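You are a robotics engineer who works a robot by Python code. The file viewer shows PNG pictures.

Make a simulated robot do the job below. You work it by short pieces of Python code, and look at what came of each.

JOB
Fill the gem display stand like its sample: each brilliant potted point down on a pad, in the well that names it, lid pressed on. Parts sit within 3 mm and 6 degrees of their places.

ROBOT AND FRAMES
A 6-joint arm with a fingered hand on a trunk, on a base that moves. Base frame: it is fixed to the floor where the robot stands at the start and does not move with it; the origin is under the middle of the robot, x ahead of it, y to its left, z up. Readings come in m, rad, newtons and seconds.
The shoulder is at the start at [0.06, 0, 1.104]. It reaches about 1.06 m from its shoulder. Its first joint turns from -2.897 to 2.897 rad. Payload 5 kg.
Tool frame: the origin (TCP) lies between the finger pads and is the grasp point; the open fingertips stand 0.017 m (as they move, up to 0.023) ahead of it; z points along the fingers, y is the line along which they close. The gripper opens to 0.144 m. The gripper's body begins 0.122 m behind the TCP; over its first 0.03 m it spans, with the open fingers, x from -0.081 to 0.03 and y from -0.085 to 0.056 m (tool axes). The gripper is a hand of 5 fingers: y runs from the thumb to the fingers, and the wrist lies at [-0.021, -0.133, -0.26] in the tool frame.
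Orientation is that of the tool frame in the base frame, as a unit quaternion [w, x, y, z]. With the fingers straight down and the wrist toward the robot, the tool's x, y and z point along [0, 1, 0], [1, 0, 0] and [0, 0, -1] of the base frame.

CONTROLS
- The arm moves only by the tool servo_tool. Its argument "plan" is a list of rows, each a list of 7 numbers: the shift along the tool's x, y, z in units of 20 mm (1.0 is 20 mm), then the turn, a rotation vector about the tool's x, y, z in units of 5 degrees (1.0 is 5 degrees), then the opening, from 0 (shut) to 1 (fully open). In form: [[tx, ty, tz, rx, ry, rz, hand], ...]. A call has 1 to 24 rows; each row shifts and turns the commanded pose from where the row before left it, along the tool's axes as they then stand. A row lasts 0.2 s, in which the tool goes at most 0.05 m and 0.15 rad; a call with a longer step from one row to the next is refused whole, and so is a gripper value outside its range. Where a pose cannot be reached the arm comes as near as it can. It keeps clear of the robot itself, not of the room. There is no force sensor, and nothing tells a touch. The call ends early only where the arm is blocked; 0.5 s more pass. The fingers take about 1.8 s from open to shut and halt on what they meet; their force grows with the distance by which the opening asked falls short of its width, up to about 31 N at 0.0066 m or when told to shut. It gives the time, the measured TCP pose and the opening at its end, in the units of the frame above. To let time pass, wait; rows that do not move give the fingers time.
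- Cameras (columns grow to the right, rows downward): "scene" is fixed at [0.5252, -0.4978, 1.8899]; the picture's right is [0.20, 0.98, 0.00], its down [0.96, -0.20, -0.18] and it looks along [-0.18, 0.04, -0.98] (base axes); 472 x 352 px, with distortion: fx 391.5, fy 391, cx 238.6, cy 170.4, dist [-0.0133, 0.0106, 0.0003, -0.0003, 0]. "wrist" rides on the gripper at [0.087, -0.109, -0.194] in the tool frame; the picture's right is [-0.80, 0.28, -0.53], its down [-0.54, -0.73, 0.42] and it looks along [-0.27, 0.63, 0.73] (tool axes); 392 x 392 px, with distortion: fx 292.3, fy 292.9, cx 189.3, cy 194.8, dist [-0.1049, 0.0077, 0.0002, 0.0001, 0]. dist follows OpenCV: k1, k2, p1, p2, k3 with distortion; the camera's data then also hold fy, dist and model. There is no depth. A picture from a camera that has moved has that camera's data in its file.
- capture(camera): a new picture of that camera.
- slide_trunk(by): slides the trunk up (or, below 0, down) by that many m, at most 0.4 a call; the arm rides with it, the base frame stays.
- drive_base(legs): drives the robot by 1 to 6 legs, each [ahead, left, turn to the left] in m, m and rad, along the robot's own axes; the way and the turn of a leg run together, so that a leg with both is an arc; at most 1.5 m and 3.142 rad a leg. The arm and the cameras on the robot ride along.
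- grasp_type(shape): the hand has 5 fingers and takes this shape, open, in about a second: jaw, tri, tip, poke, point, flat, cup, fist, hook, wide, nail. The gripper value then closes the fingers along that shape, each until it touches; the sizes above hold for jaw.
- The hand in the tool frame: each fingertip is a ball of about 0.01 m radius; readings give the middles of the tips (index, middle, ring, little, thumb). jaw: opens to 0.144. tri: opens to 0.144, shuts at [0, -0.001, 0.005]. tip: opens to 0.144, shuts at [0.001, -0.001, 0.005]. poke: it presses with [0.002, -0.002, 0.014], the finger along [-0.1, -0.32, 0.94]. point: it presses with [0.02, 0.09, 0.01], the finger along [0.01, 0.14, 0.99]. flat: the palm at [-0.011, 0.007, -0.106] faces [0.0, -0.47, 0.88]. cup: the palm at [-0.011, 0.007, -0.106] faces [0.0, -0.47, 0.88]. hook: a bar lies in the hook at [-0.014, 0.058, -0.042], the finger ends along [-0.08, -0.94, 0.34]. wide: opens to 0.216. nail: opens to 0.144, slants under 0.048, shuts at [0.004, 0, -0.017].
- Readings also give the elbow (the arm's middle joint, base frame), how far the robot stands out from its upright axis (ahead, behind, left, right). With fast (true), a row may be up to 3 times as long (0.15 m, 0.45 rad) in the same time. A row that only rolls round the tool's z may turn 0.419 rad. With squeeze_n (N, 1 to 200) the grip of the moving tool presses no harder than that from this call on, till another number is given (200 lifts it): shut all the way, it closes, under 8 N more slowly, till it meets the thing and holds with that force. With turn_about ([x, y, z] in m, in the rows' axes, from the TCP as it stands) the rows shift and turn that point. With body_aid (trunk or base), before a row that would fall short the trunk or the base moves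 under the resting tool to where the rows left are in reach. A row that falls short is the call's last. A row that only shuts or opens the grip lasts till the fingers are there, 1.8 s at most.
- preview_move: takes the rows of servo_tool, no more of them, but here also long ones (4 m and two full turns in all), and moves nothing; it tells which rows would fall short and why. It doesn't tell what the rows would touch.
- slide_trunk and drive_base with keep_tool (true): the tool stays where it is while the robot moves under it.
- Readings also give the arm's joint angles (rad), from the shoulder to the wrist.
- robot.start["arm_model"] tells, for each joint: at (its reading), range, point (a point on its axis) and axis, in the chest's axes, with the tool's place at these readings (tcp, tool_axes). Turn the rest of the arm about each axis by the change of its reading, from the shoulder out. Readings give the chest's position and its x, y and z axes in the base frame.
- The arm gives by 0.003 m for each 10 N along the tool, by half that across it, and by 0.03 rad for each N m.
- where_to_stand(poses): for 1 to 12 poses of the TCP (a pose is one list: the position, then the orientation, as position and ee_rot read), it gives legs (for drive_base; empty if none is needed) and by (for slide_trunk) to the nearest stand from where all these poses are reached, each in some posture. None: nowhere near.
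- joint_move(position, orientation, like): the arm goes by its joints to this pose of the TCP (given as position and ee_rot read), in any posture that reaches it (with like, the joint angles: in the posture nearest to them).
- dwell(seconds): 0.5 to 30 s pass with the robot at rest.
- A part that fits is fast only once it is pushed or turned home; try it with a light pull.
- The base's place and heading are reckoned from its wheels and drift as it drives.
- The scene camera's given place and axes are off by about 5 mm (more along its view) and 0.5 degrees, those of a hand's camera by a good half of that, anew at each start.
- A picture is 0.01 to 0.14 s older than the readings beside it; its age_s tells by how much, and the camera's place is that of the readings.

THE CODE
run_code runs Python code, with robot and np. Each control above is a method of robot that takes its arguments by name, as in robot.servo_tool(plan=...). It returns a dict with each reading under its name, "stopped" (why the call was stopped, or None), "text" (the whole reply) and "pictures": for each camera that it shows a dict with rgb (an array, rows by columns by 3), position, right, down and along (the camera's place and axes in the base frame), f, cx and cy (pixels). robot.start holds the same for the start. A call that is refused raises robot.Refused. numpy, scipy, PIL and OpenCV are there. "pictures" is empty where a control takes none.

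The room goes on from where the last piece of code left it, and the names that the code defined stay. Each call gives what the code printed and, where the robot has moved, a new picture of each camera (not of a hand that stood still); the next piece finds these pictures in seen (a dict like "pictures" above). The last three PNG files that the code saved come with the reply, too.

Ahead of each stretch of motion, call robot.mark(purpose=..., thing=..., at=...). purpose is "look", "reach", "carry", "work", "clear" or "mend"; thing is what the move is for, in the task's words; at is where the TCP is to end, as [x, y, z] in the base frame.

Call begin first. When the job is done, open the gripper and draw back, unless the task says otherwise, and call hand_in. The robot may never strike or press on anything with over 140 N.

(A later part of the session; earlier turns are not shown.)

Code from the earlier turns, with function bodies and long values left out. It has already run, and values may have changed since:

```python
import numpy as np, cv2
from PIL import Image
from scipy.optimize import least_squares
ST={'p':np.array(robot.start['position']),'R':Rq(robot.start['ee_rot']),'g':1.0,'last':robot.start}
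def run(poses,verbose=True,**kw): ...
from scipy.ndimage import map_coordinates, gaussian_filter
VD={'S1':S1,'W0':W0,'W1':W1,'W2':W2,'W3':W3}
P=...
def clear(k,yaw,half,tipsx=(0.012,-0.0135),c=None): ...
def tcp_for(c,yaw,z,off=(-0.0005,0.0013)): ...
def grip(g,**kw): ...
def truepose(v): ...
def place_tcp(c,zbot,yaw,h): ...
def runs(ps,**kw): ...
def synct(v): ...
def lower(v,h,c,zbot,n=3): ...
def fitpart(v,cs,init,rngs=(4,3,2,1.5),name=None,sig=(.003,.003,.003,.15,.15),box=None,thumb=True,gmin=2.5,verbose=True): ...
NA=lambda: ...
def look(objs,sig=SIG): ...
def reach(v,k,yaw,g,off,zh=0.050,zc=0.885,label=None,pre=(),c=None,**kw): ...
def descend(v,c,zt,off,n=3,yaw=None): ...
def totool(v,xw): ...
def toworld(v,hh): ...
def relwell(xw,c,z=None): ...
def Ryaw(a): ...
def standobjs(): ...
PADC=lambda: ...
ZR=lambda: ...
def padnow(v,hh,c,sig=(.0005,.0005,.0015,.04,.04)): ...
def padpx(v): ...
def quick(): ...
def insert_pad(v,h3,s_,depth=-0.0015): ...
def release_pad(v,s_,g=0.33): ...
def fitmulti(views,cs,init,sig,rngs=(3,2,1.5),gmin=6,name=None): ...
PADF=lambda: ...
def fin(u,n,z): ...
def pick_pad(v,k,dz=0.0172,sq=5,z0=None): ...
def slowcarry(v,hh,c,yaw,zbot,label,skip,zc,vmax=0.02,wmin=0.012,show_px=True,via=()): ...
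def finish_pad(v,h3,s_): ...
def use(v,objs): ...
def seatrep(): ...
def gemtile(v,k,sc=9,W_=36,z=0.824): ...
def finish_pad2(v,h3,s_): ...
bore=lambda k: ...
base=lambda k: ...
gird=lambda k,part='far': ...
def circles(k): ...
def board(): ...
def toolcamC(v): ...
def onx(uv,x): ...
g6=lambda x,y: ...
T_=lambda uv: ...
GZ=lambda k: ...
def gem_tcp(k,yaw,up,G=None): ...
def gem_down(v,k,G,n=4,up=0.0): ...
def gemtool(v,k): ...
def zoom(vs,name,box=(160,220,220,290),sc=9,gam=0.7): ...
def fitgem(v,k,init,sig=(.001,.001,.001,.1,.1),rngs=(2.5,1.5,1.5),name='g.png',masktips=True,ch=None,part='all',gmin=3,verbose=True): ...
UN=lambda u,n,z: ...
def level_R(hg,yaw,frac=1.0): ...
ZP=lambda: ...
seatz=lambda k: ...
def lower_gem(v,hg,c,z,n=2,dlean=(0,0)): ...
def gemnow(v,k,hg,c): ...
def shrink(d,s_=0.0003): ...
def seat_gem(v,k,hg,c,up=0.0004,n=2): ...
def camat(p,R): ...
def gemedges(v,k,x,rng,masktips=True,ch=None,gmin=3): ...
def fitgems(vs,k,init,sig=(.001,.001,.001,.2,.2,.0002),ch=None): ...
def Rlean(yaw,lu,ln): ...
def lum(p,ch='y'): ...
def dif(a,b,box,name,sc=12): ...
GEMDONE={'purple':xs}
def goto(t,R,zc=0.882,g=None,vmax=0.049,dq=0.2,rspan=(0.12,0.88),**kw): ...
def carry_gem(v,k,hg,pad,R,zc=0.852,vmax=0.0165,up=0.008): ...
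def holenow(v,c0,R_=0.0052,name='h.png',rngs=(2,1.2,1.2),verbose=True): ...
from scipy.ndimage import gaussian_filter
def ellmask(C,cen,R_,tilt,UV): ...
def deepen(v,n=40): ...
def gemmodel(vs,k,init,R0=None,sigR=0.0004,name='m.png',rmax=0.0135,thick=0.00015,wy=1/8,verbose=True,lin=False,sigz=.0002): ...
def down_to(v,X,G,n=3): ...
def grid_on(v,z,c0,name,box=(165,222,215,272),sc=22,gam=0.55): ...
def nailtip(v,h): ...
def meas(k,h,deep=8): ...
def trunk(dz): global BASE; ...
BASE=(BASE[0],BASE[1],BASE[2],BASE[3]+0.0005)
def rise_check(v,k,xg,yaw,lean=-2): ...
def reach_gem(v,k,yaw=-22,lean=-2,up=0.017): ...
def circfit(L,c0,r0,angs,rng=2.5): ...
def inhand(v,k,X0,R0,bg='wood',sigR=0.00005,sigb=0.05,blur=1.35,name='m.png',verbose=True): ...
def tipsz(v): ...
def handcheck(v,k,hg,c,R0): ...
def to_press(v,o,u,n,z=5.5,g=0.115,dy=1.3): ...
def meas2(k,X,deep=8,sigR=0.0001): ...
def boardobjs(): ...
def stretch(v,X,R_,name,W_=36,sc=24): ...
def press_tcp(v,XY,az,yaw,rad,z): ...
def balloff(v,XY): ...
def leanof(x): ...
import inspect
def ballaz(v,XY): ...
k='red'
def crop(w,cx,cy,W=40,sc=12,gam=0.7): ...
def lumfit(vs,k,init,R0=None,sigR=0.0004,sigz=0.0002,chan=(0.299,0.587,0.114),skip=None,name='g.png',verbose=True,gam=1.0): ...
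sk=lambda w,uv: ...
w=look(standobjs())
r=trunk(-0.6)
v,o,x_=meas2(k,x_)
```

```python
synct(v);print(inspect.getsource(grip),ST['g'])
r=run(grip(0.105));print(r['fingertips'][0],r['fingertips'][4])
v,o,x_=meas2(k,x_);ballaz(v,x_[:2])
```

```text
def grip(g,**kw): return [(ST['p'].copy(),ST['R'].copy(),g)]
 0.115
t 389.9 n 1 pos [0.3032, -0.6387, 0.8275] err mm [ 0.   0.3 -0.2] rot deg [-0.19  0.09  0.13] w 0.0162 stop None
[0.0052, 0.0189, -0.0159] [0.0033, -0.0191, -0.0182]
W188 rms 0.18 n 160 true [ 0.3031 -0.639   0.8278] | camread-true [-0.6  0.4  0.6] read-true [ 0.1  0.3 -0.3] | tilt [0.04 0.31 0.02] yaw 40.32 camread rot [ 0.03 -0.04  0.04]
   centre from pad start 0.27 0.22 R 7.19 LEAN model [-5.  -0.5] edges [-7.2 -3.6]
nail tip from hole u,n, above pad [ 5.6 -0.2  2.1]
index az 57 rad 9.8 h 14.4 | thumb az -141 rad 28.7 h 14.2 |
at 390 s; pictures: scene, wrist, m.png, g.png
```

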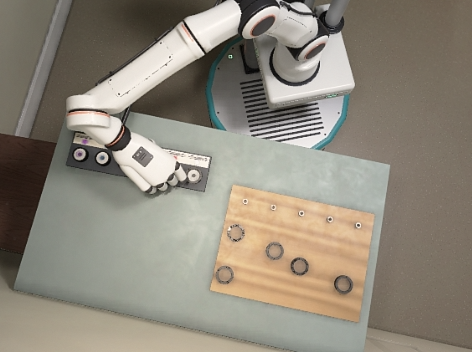

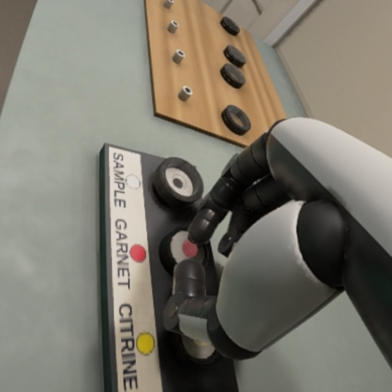

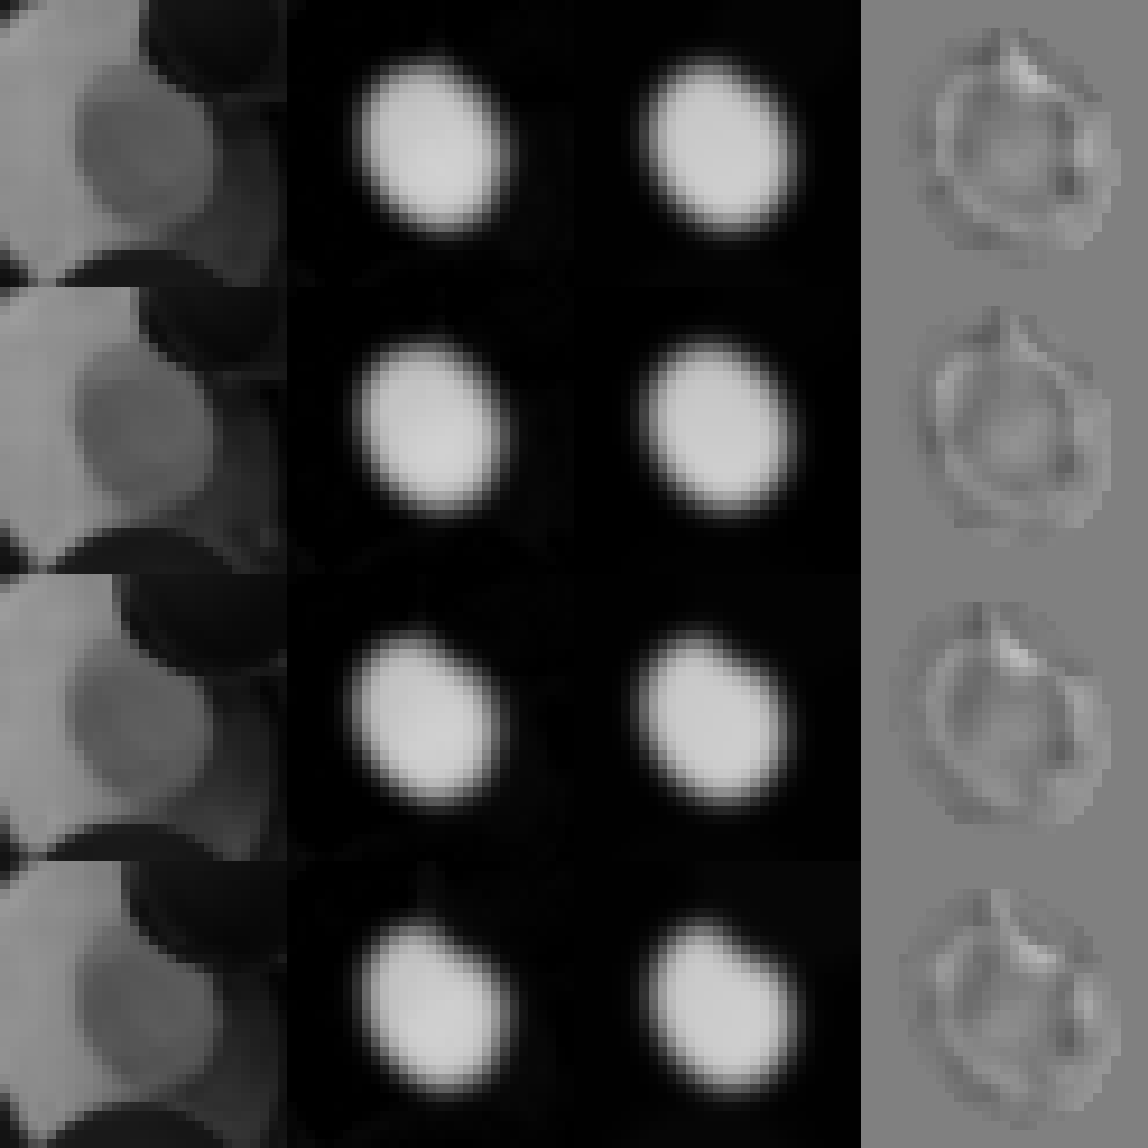

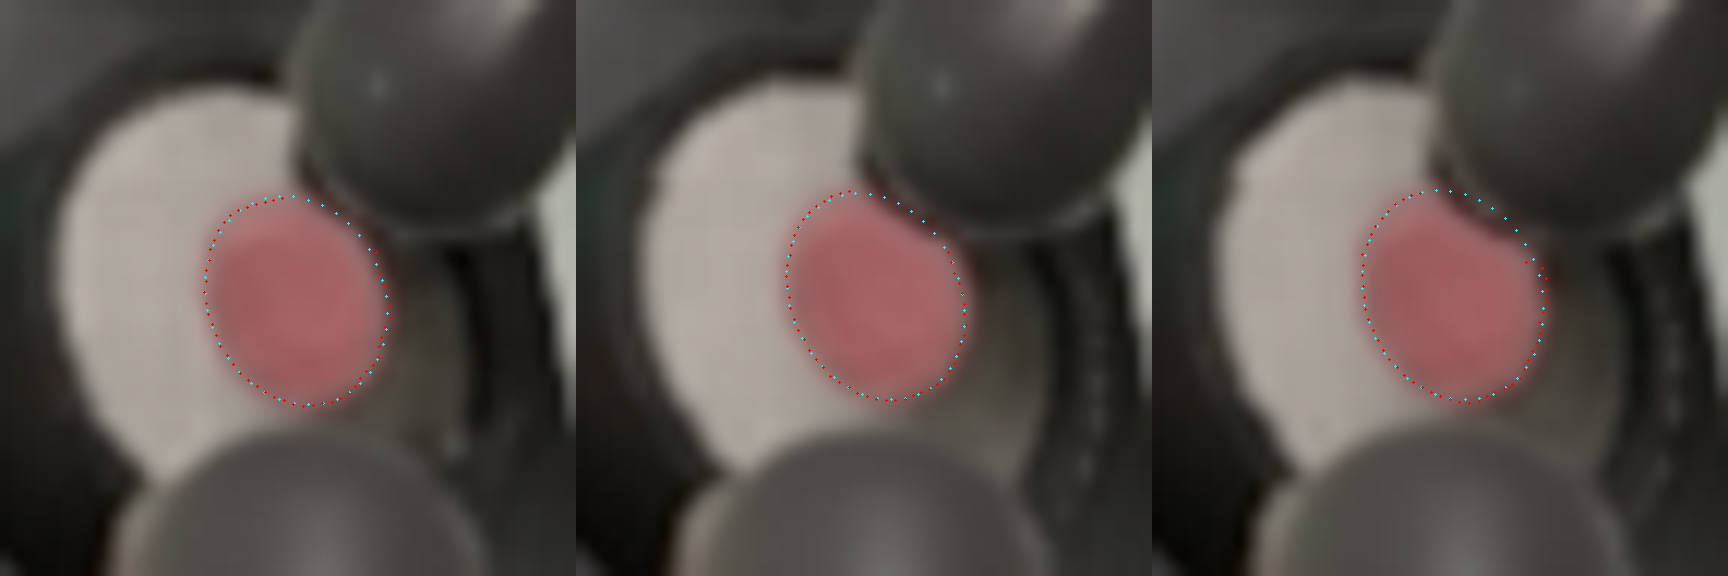

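```python
def patchshift(w0,w1,cx,cy,W=9):
    A=gaussian_filter(lum(VD[w0]),0.6);B=gaussian_filter(lum(VD[w1]),0.6)
    ys,xs_=np.mgrid[cy-W:cy+W+1,cx-W:cx+W+1];m=(ys-cy)**2+(xs_-cx)**2<=W*W;ys,xs_=ys[m],xs_[m]
    f=lambda z:z[2]*map_coordinates(B,[ys+z[1],xs_+z[0]],order=3)+z[3]-A[ys,xs_]
    so=least_squares(f,[0,0,1,0],diff_step=None,x_scale=[1,1,.1,5],loss='soft_l1');return so.x[:2].round(2)
for w in ['W184','W185','W187','W188']:
    print(w,'index tip',patchshift('W183',w,203,227,8),'index mid',patchshift('W183',w,222,200,10),'thumb',patchshift('W183',w,187,305,12))
Image.fromarray(np.vstack([np.hstack([crop(w,195,240,W=48,sc=12,gam=0.55) for w in ('W183','W185')]),np.hstack([crop(w,195,240,W=48,sc=12,gam=0.55) for w in ('W187','W188')])])).save('z.png')
print({kk:(round(P[kk+'R']*1e3,2),round((seatz(kk)-ZP())*1e3,2)) for kk in ('purple','blue','green','yellow','red')})
```

```text
W184 index tip [0.   0.01] index mid [-0.   -0.06] thumb [-0.   -0.01]
W185 index tip [0.   0.01] index mid [0.01 0.06] thumb [0. 0.]
W187 index tip [0.   0.02] index mid [-0.    0.01] thumb [0. 0.]
W188 index tip [-0.18  0.37] index mid [-0.01  0.56] thumb [-0.04 -1.12]
{'purple': (9.05, 3.83), 'blue': (7.85, 2.79), 'green': (7.35, 2.36), 'yellow': (8.65, 3.48), 'red': (7.12, 2.16)}
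at 390 s; pictures: z.png
```

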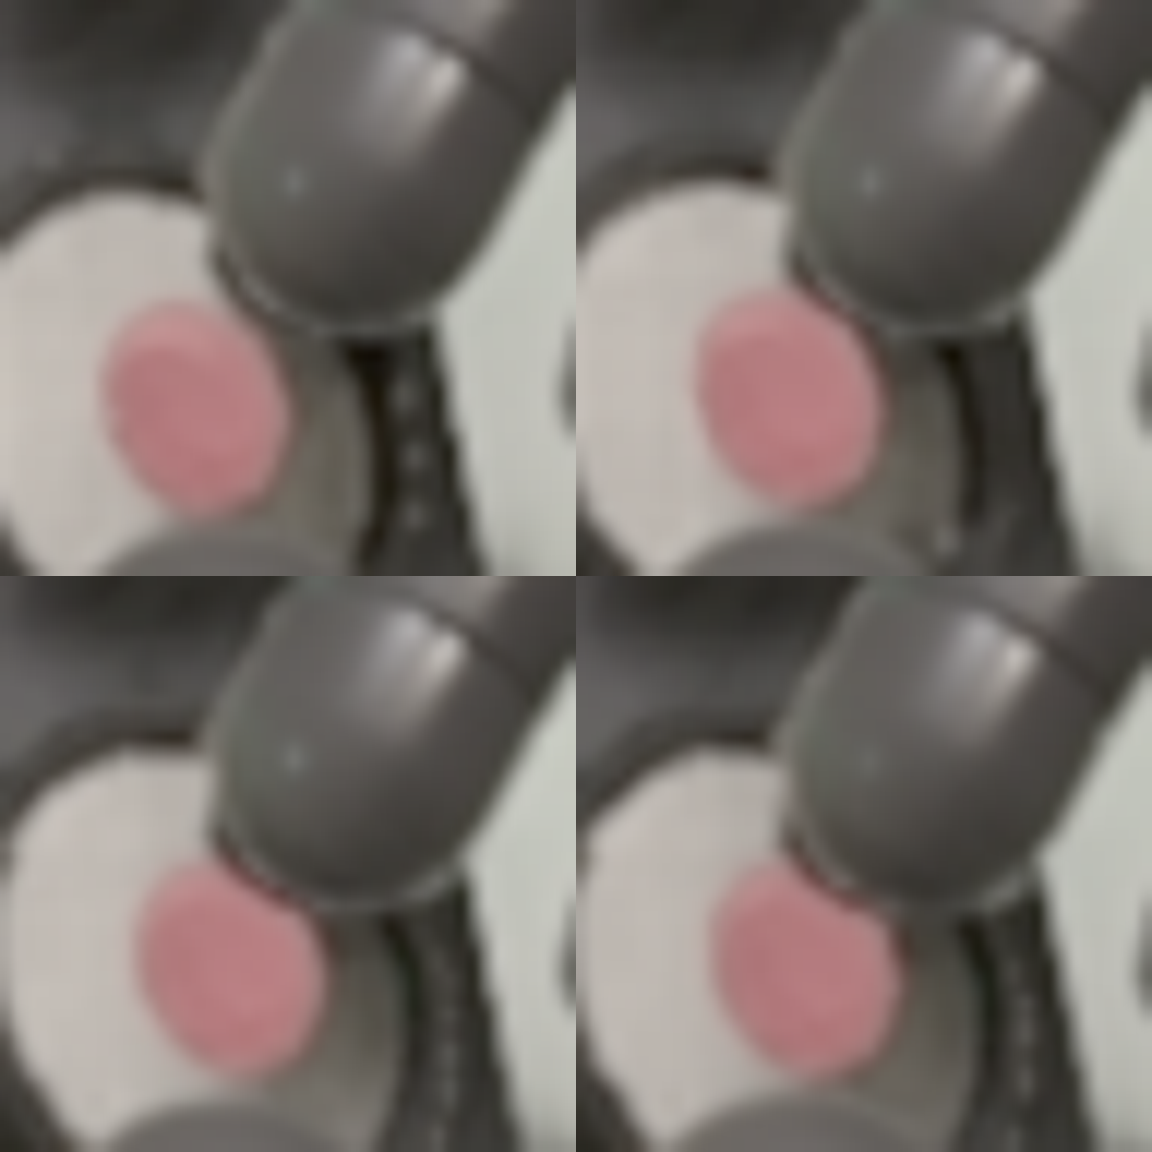

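```python
synct(v)
r=run(grip(0.095));print(r['fingertips'][0],r['fingertips'][4])
v,o,x_=meas2(k,x_);ballaz(v,x_[:2])
for w in ['W188',v]:
    print(w,'index tip',patchshift('W183',w,203,227,8),'index mid',patchshift('W183',w,222,200,10),'thumb',patchshift('W183',w,187,305,12))
```

```text
t 390.6 n 1 pos [0.3032, -0.6386, 0.8275] err mm [ 0.1  0.4 -0.3] rot deg [-0.19  0.09  0.13] w 0.0144 stop None
[0.0045, 0.0171, -0.0158] [0.0023, -0.0174, -0.0186]
W189 rms 0.2 n 159 true [ 0.3032 -0.639   0.8278] | camread-true [-0.6  0.4  0.6] read-true [ 0.   0.4 -0.3] | tilt [0.03 0.32 0.02] yaw 40.31 camread rot [ 0.03 -0.05  0.04]
   centre from pad start 0.38 0.22 R 7.1 LEAN model [-5.7 -2. ] edges [-4.  -3.8]
nail tip from hole u,n, above pad [ 3.6 -0.4  1.9]
index az 55 rad 7.8 h 14.2 | thumb az -139 rad 27.1 h 14.7 | 
W188 index tip [-0.18  0.37] index mid [-0.01  0.56] thumb [-0.04 -1.12]
W189 index tip [-0.24  2.03] index mid [-0.06  2.02] thumb [ 0.82 -2.72]
at 391 s; pictures: scene, wrist, m.png, g.png
```

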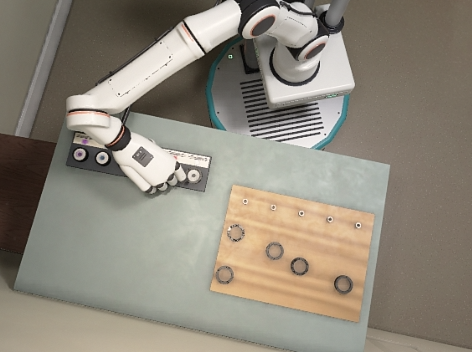

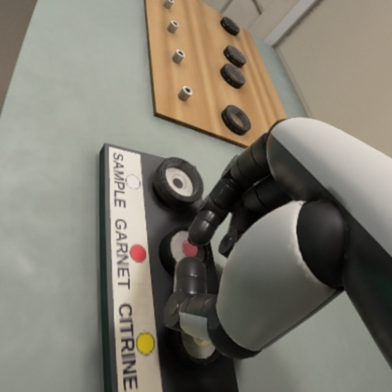

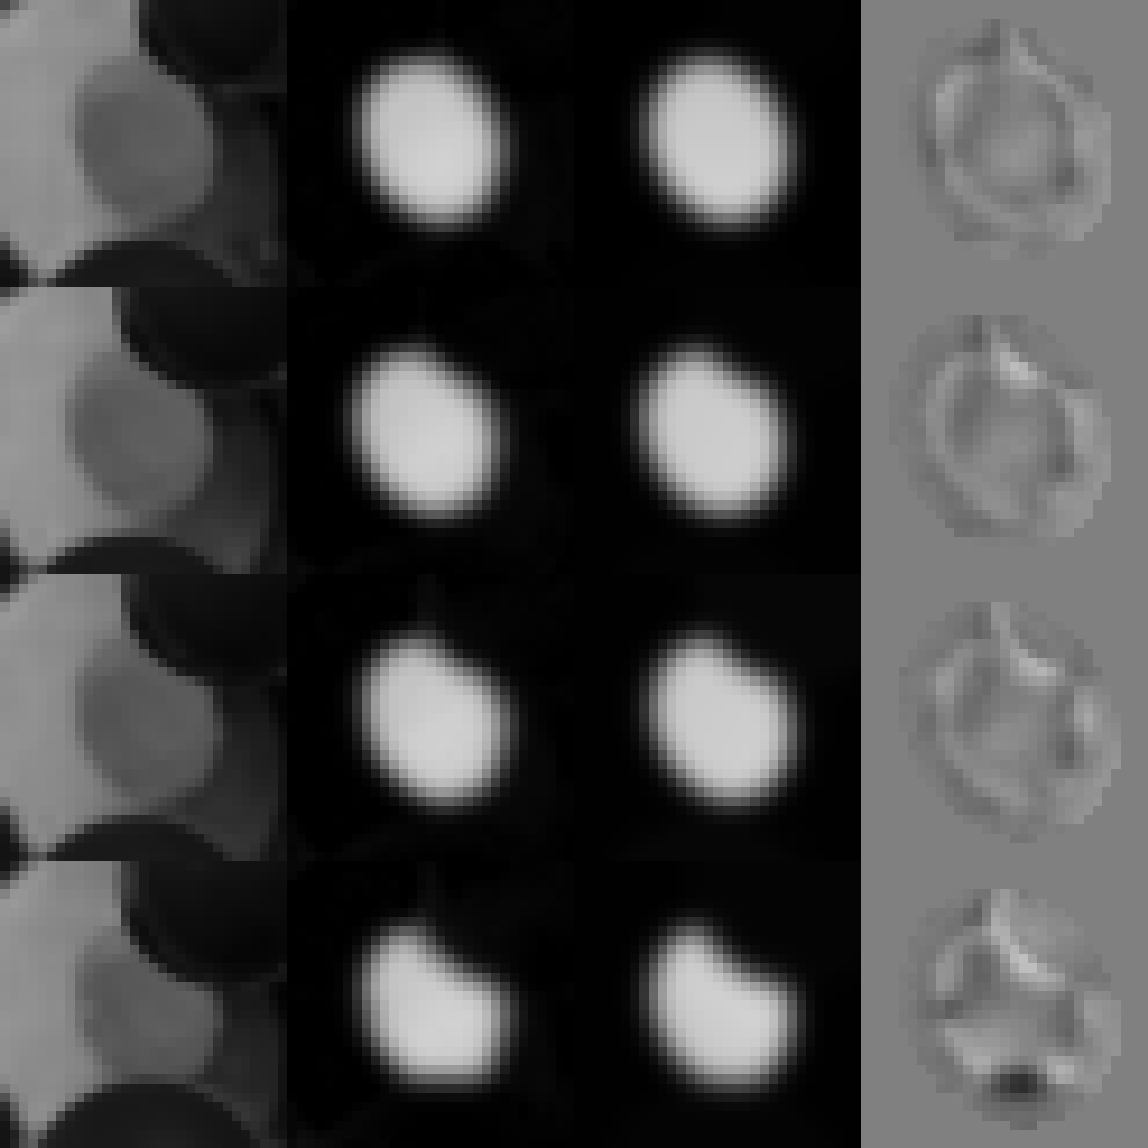

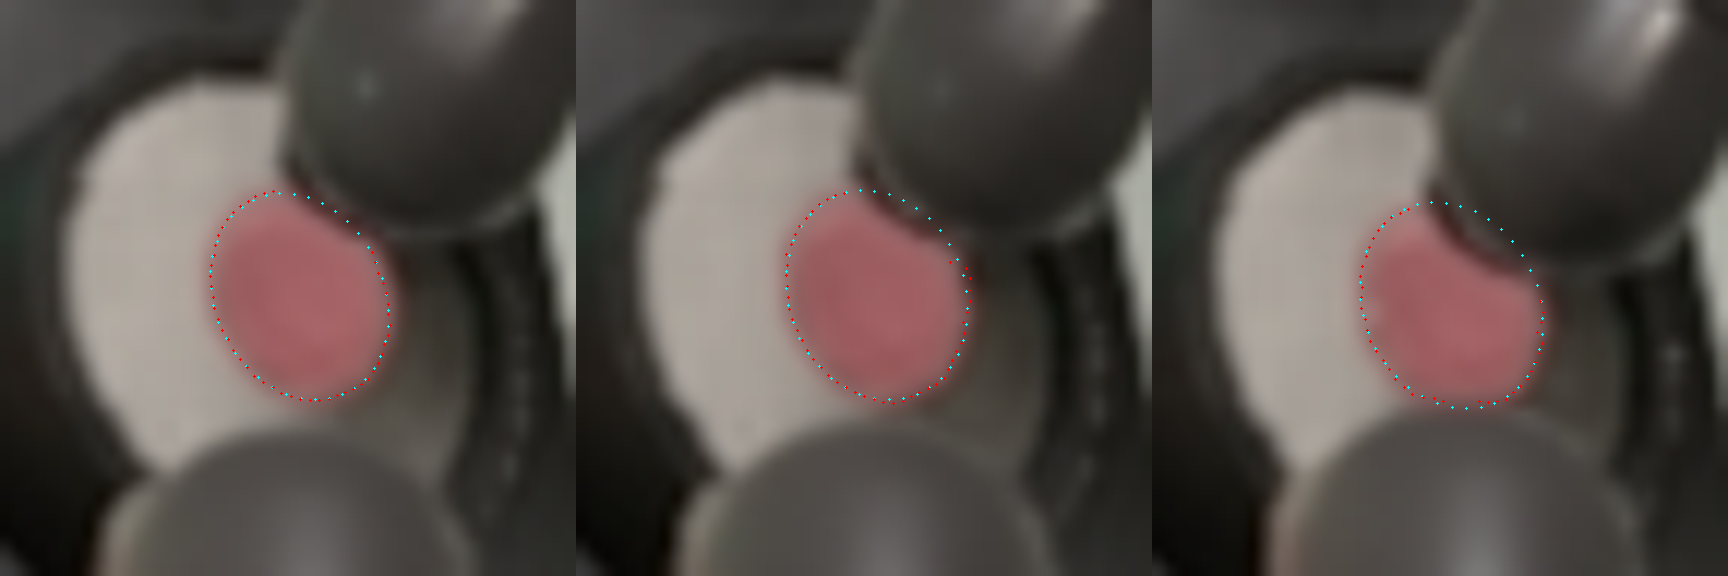

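```python
synct(v)
r=run(grip(0.115));print(r['fingertips'][0],r['fingertips'][4])
v,o,x_=meas2(k,x_);ballaz(v,x_[:2])
print(v,'index tip',patchshift('W183',v,203,227,8),'thumb',patchshift('W183',v,187,305,12))
r=trunk(-0.7)
v,o,x_=meas2(k,x_);ballaz(v,x_[:2])
print(v,'index tip',patchshift('W183',v,203,227,8),'thumb',patchshift('W183',v,187,305,12))
```

```text
t 391.1 n 1 pos [0.3032, -0.6386, 0.8275] err mm [ 0.   0.4 -0.3] rot deg [-0.19  0.08  0.13] w 0.0155 stop None
[0.0037, 0.0187, -0.0164] [0.0029, -0.0196, -0.0185]
W190 rms 0.19 n 160 true [ 0.3032 -0.639   0.8278] | camread-true [-0.6  0.4  0.6] read-true [ 0.   0.4 -0.3] | tilt [0.03 0.31 0.02] yaw 40.32 camread rot [ 0.03 -0.04  0.04]
   centre from pad start 0.26 0.19 R 7.18 LEAN model [-4.7 -0.9] edges [-5.1 -3.4]
nail tip from hole u,n, above pad [4.8 1.1 2.6]
index az 48 rad 9.3 h 14.9 | thumb az -141 rad 29.2 h 14.5 | 
W190 index tip [-0.08  0.66] thumb [ 0.05 -0.58]
W191 rms 0.23 n 160 true [ 0.3037 -0.6391  0.8269] | camread-true [1.  0.7 0.1] read-true [0. 1. 0.] | tilt [-0.06  0.26  0.01] yaw 40.33 camread rot [ 0.01 -0.05  0.1 ]
   centre from pad start 0.09 0.13 R 7.17 LEAN model [-3.   0.1] edges [-3.7 -1.2]
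nail tip from hole u,n, above pad [5.1 1.6 1.6]
index az 46 rad 9.8 h 13.9 | thumb az -139 rad 28.8 h 13.5 | 
W191 index tip [ 0. -0.] thumb [ 0.03 -0.09]
at 392 s; pictures: scene, wrist, m.png, g.png
```

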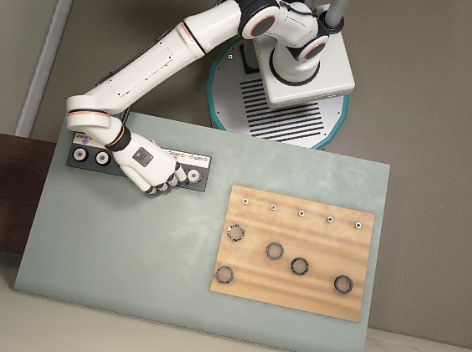

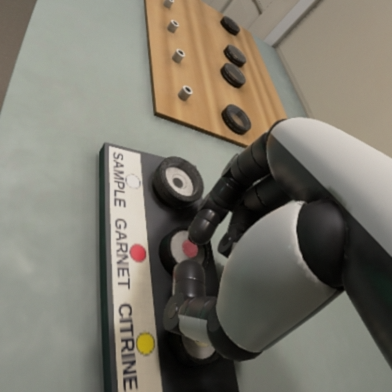

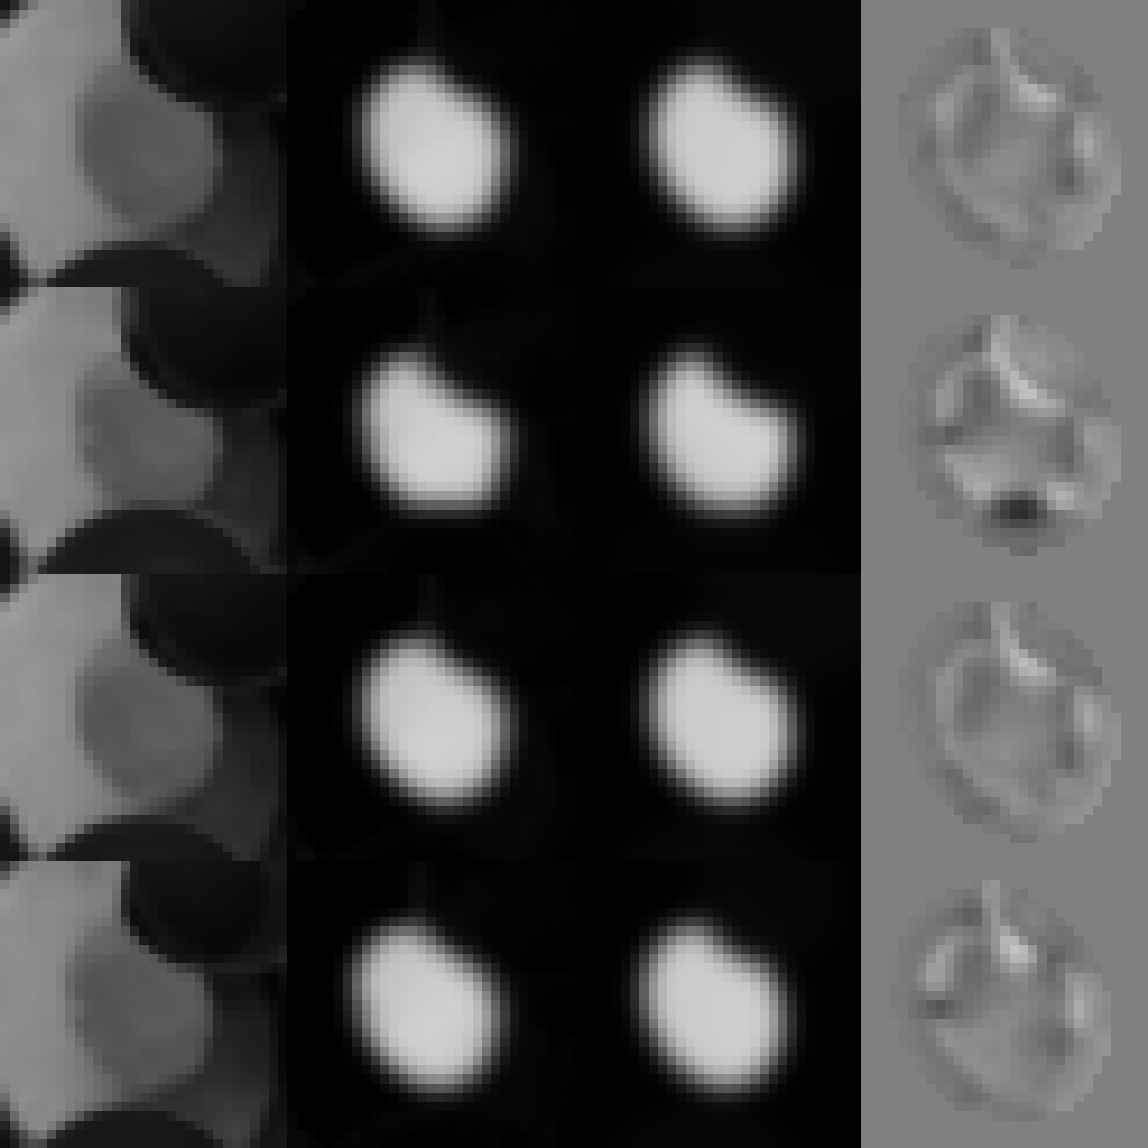

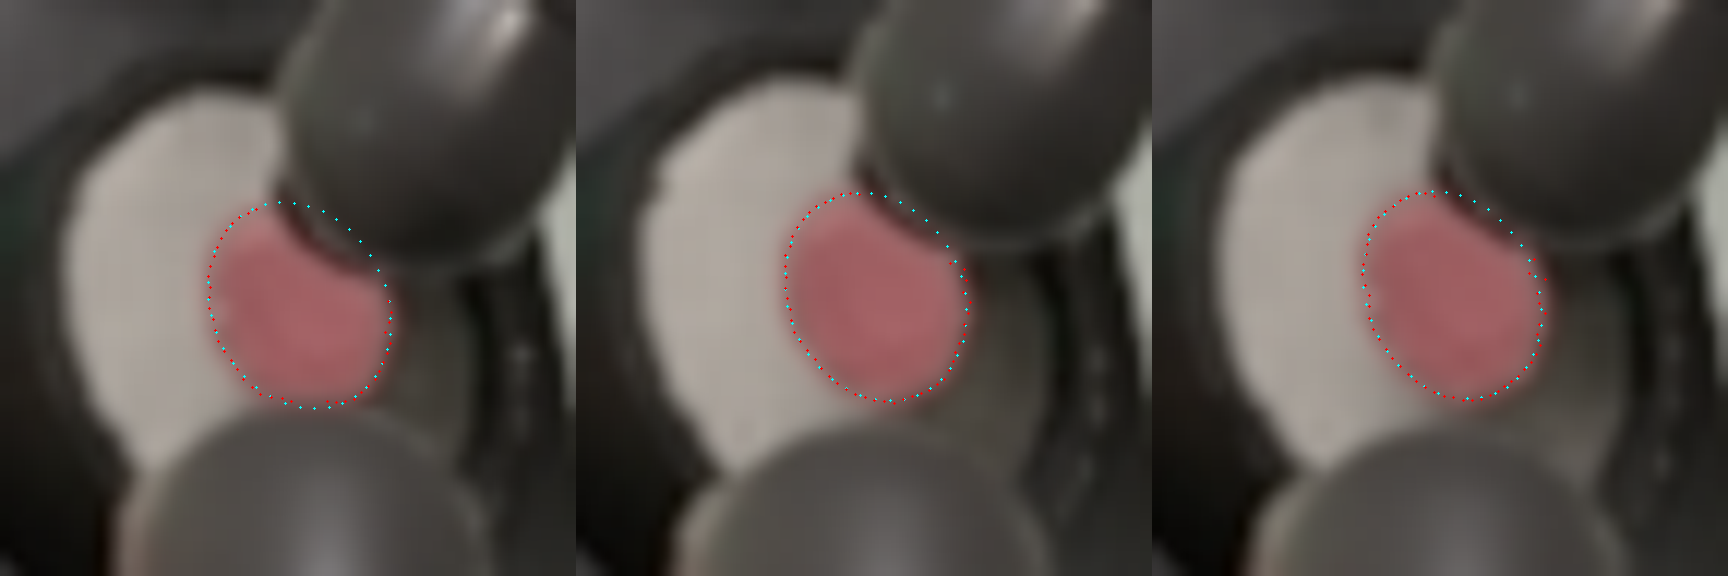

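```python
synct(v)
r=run(grip(0.103));print(r['fingertips'][0],r['fingertips'][4])
v,o,x_=meas2(k,x_);ballaz(v,x_[:2])
print(v,'index tip',patchshift('W183',v,203,227,8),'thumb',patchshift('W183',v,187,305,12))
```

```text
t 392.1 n 1 pos [0.3037, -0.638, 0.8269] err mm [0.  1.1 0. ] rot deg [-0.09  0.15  0.13] w 0.0155 stop None
[0.0042, 0.018, -0.016] [0.0028, -0.019, -0.0183]
W192 rms 0.2 n 160 true [ 0.3037 -0.639   0.8269] | camread-true [1.  0.6 0. ] read-true [ 0.  1. -0.] | tilt [-0.06  0.26  0.01] yaw 40.33 camread rot [ 0.01 -0.06  0.1 ]
   centre from pad start -0.24 0.03 R 7.18 LEAN model [-0.2  0.6] edges [0.5 0.3]
nail tip from hole u,n, above pad [5.1 0.9 1.2]
index az 50 rad 9.6 h 13.5 | thumb az -140 rad 27.6 h 13.4 | 
W192 index tip [-0.04  0.71] thumb [ 0. -0.]
at 392 s; pictures: scene, wrist, m.png, g.png
```

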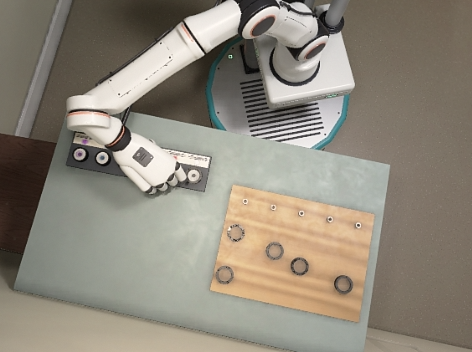

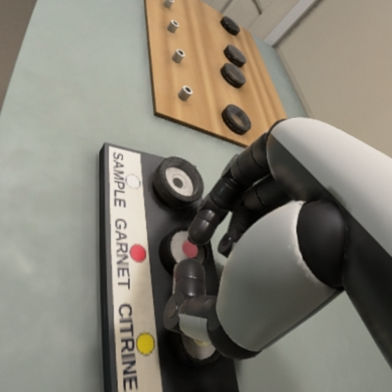

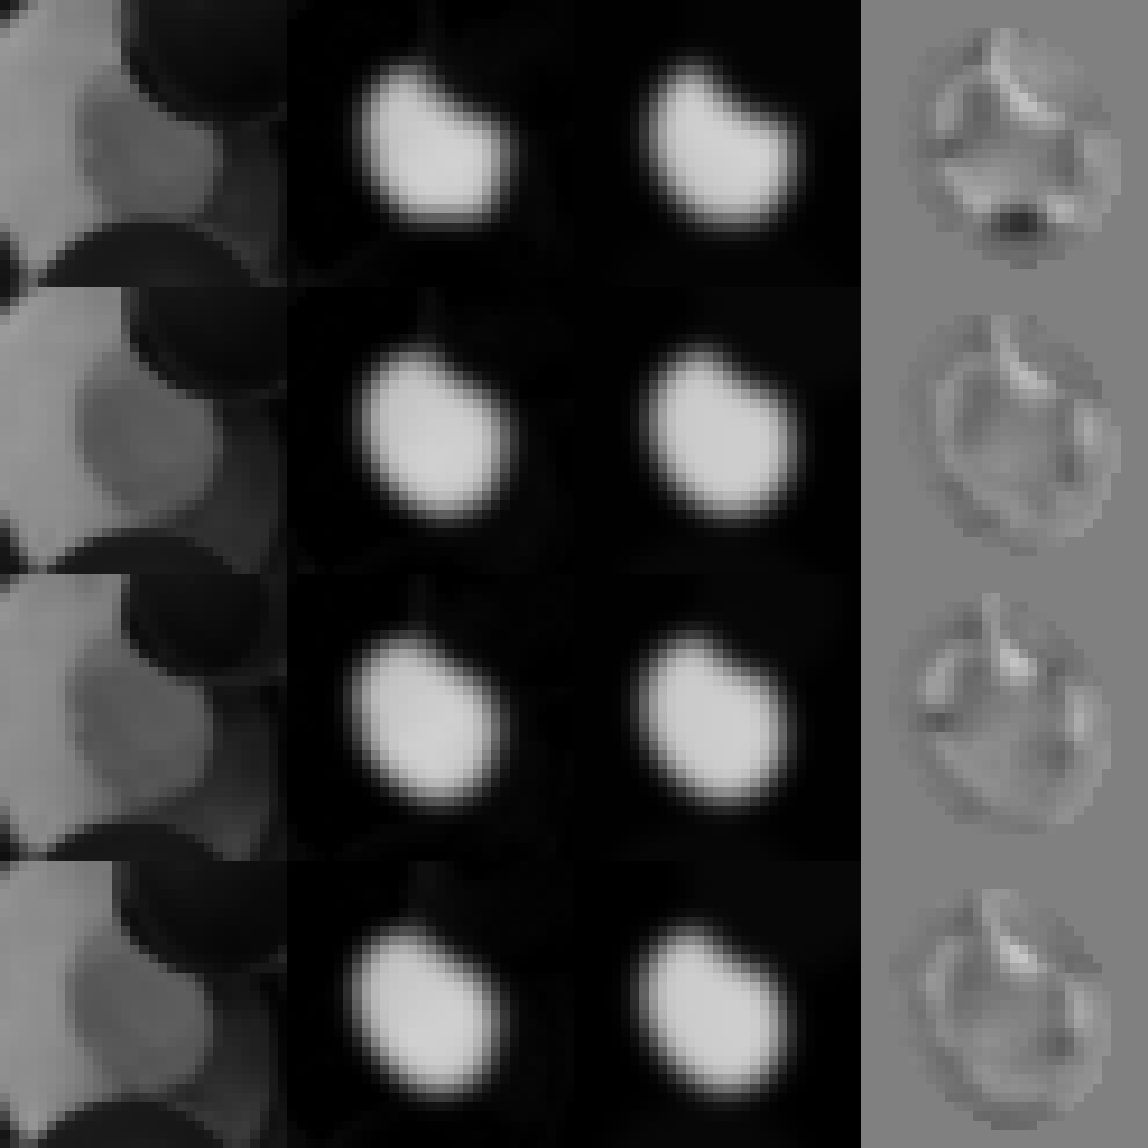

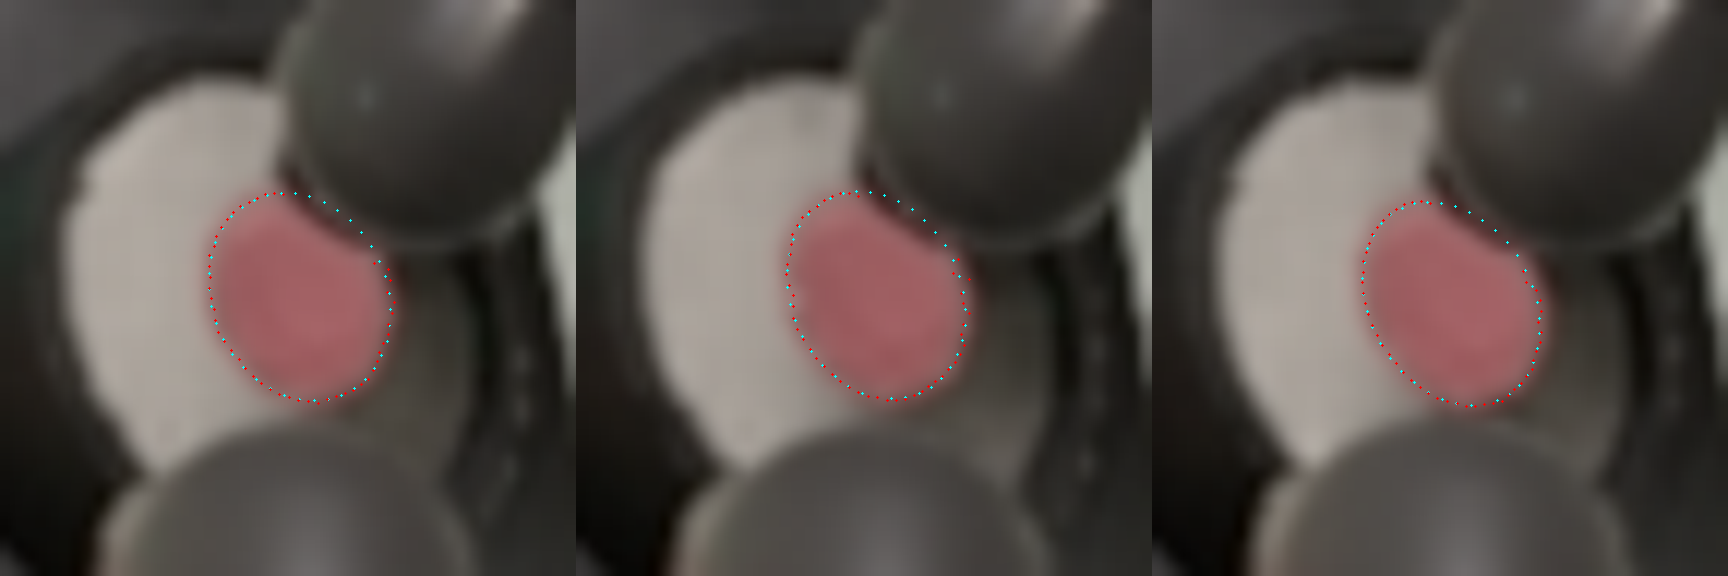

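```python
robot.mark(purpose='clear',thing='garnet brilliant',at=list(ST['p']+[0,0,0.006]))
r=trunk(+6)
v,o,x_=meas2(k,x_);GEMDONE['red']=x_.copy()
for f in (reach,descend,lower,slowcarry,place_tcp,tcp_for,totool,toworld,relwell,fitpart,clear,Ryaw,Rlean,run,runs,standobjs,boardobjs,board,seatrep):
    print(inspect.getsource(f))
print({kk:np.round(vv,4) for kk,vv in P.items()})
```

```text
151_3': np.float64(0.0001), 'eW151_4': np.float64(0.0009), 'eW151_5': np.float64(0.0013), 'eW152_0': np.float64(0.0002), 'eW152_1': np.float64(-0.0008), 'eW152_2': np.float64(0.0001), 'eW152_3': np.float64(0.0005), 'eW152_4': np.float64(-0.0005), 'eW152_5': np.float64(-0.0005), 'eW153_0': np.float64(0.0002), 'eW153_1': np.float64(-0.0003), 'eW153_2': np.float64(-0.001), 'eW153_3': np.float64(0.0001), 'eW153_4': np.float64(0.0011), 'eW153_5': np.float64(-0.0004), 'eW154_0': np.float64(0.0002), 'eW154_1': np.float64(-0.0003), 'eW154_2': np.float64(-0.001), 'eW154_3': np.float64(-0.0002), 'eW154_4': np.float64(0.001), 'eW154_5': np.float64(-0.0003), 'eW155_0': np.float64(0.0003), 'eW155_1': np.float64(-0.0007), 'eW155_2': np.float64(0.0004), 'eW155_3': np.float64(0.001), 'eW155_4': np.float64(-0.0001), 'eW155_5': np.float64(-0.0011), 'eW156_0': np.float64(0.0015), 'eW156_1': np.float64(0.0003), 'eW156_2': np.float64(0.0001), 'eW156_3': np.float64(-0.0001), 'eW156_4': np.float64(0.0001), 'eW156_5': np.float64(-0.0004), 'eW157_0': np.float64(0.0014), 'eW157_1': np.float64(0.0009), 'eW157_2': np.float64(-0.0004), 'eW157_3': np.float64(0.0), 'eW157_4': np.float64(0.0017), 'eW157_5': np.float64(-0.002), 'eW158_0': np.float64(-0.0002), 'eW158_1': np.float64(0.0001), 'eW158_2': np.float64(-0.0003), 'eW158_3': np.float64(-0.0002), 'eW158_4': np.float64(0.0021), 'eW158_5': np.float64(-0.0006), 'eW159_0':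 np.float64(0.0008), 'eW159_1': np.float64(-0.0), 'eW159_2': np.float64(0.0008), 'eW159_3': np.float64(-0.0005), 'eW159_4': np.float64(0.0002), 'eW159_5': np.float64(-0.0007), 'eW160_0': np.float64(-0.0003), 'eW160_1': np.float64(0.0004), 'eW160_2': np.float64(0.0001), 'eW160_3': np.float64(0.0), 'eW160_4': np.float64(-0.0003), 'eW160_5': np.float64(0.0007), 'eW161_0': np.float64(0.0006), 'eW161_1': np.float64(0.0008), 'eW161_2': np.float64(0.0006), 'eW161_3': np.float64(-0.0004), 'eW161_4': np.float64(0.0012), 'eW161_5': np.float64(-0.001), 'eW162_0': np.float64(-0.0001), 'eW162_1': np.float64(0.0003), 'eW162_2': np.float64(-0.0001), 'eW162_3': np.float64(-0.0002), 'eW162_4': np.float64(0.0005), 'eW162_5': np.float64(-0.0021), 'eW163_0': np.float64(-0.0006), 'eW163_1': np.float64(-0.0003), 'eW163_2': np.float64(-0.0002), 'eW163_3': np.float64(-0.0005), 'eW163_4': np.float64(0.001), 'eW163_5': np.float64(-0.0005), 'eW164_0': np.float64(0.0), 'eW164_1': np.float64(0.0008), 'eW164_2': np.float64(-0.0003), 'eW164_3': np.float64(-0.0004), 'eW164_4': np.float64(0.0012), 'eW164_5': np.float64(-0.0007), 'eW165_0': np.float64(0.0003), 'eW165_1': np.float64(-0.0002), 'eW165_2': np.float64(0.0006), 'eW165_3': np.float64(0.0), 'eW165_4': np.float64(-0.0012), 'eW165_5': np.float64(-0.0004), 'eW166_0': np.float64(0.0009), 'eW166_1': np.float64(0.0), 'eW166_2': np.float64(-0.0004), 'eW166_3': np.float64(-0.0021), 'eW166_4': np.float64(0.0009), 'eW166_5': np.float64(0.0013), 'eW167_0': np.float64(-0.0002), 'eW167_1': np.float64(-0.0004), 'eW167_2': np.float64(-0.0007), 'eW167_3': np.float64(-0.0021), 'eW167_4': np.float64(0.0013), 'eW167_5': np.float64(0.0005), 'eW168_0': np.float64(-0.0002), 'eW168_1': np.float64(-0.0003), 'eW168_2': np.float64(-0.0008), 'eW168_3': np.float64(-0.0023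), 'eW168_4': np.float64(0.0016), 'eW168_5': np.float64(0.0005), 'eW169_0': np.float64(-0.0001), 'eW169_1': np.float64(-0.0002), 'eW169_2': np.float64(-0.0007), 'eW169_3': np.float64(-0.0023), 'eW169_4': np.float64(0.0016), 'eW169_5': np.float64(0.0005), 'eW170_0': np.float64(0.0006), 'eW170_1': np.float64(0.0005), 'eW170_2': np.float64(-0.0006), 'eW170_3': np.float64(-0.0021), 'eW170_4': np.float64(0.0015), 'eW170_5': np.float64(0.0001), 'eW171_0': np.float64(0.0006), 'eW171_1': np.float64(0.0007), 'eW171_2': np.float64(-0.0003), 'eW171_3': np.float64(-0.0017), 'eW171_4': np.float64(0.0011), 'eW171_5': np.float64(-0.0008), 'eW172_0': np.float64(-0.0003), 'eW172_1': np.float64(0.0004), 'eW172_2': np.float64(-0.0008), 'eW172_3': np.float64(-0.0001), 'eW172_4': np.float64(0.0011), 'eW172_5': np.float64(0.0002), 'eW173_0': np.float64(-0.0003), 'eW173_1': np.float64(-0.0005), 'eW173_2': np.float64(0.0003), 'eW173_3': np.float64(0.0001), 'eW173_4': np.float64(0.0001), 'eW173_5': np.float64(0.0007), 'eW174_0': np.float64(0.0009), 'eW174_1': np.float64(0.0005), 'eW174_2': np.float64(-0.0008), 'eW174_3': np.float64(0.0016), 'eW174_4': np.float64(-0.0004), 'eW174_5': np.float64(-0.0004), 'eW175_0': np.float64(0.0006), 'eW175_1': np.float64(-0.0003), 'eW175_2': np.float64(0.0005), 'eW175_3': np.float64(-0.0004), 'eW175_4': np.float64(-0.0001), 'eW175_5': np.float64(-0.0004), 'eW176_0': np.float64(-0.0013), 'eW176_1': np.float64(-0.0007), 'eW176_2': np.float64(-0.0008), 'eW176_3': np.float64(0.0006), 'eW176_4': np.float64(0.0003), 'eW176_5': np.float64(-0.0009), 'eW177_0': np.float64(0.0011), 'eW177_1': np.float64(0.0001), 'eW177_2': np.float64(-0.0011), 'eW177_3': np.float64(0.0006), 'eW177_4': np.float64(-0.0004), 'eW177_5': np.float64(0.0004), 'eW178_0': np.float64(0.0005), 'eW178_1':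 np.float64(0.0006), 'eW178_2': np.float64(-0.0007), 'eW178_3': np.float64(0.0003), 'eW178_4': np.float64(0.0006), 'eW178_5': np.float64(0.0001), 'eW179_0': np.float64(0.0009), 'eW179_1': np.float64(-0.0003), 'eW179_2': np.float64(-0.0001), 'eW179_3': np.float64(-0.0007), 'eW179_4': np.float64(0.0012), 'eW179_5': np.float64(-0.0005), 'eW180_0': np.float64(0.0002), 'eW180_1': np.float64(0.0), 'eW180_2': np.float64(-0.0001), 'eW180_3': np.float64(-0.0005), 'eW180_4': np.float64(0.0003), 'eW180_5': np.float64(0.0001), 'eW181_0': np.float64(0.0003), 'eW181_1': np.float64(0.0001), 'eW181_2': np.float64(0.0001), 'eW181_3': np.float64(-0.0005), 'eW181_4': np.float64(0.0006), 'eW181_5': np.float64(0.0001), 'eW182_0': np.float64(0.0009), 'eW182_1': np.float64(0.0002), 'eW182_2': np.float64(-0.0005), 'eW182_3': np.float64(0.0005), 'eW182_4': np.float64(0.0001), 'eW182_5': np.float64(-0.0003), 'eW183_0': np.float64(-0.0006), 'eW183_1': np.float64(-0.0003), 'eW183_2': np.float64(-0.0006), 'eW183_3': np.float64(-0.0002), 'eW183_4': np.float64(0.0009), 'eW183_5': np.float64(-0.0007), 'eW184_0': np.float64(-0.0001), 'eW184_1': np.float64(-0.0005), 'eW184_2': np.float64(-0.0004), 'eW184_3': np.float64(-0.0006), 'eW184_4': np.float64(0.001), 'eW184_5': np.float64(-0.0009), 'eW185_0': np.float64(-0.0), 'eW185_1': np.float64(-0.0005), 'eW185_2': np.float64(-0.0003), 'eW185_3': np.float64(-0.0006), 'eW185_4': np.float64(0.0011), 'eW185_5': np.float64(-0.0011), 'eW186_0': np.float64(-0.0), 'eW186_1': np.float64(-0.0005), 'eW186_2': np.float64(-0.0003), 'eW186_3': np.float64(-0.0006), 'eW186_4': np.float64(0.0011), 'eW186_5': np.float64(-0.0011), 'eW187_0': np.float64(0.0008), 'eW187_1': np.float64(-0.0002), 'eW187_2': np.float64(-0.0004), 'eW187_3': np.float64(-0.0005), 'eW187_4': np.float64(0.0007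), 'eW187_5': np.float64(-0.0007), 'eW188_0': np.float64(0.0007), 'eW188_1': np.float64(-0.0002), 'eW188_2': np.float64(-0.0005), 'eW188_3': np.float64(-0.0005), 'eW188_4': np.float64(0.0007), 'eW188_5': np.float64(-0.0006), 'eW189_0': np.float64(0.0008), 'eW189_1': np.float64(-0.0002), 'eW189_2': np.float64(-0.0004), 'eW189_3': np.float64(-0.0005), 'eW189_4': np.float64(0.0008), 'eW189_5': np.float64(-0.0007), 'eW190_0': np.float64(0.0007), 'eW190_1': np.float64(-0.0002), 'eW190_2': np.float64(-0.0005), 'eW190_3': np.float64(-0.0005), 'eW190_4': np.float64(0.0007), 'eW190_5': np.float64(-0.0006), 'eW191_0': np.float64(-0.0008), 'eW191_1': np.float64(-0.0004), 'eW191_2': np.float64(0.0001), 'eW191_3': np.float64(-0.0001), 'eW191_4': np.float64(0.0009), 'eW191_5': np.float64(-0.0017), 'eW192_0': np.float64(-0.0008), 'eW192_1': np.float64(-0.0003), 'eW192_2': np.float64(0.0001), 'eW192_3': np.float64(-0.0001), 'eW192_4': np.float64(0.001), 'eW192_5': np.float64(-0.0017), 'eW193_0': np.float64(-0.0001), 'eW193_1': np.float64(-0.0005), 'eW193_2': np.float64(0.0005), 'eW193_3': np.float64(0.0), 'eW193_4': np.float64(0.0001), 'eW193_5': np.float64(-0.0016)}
at 393 s; pictures: scene, wrist, m.png, g.png
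```

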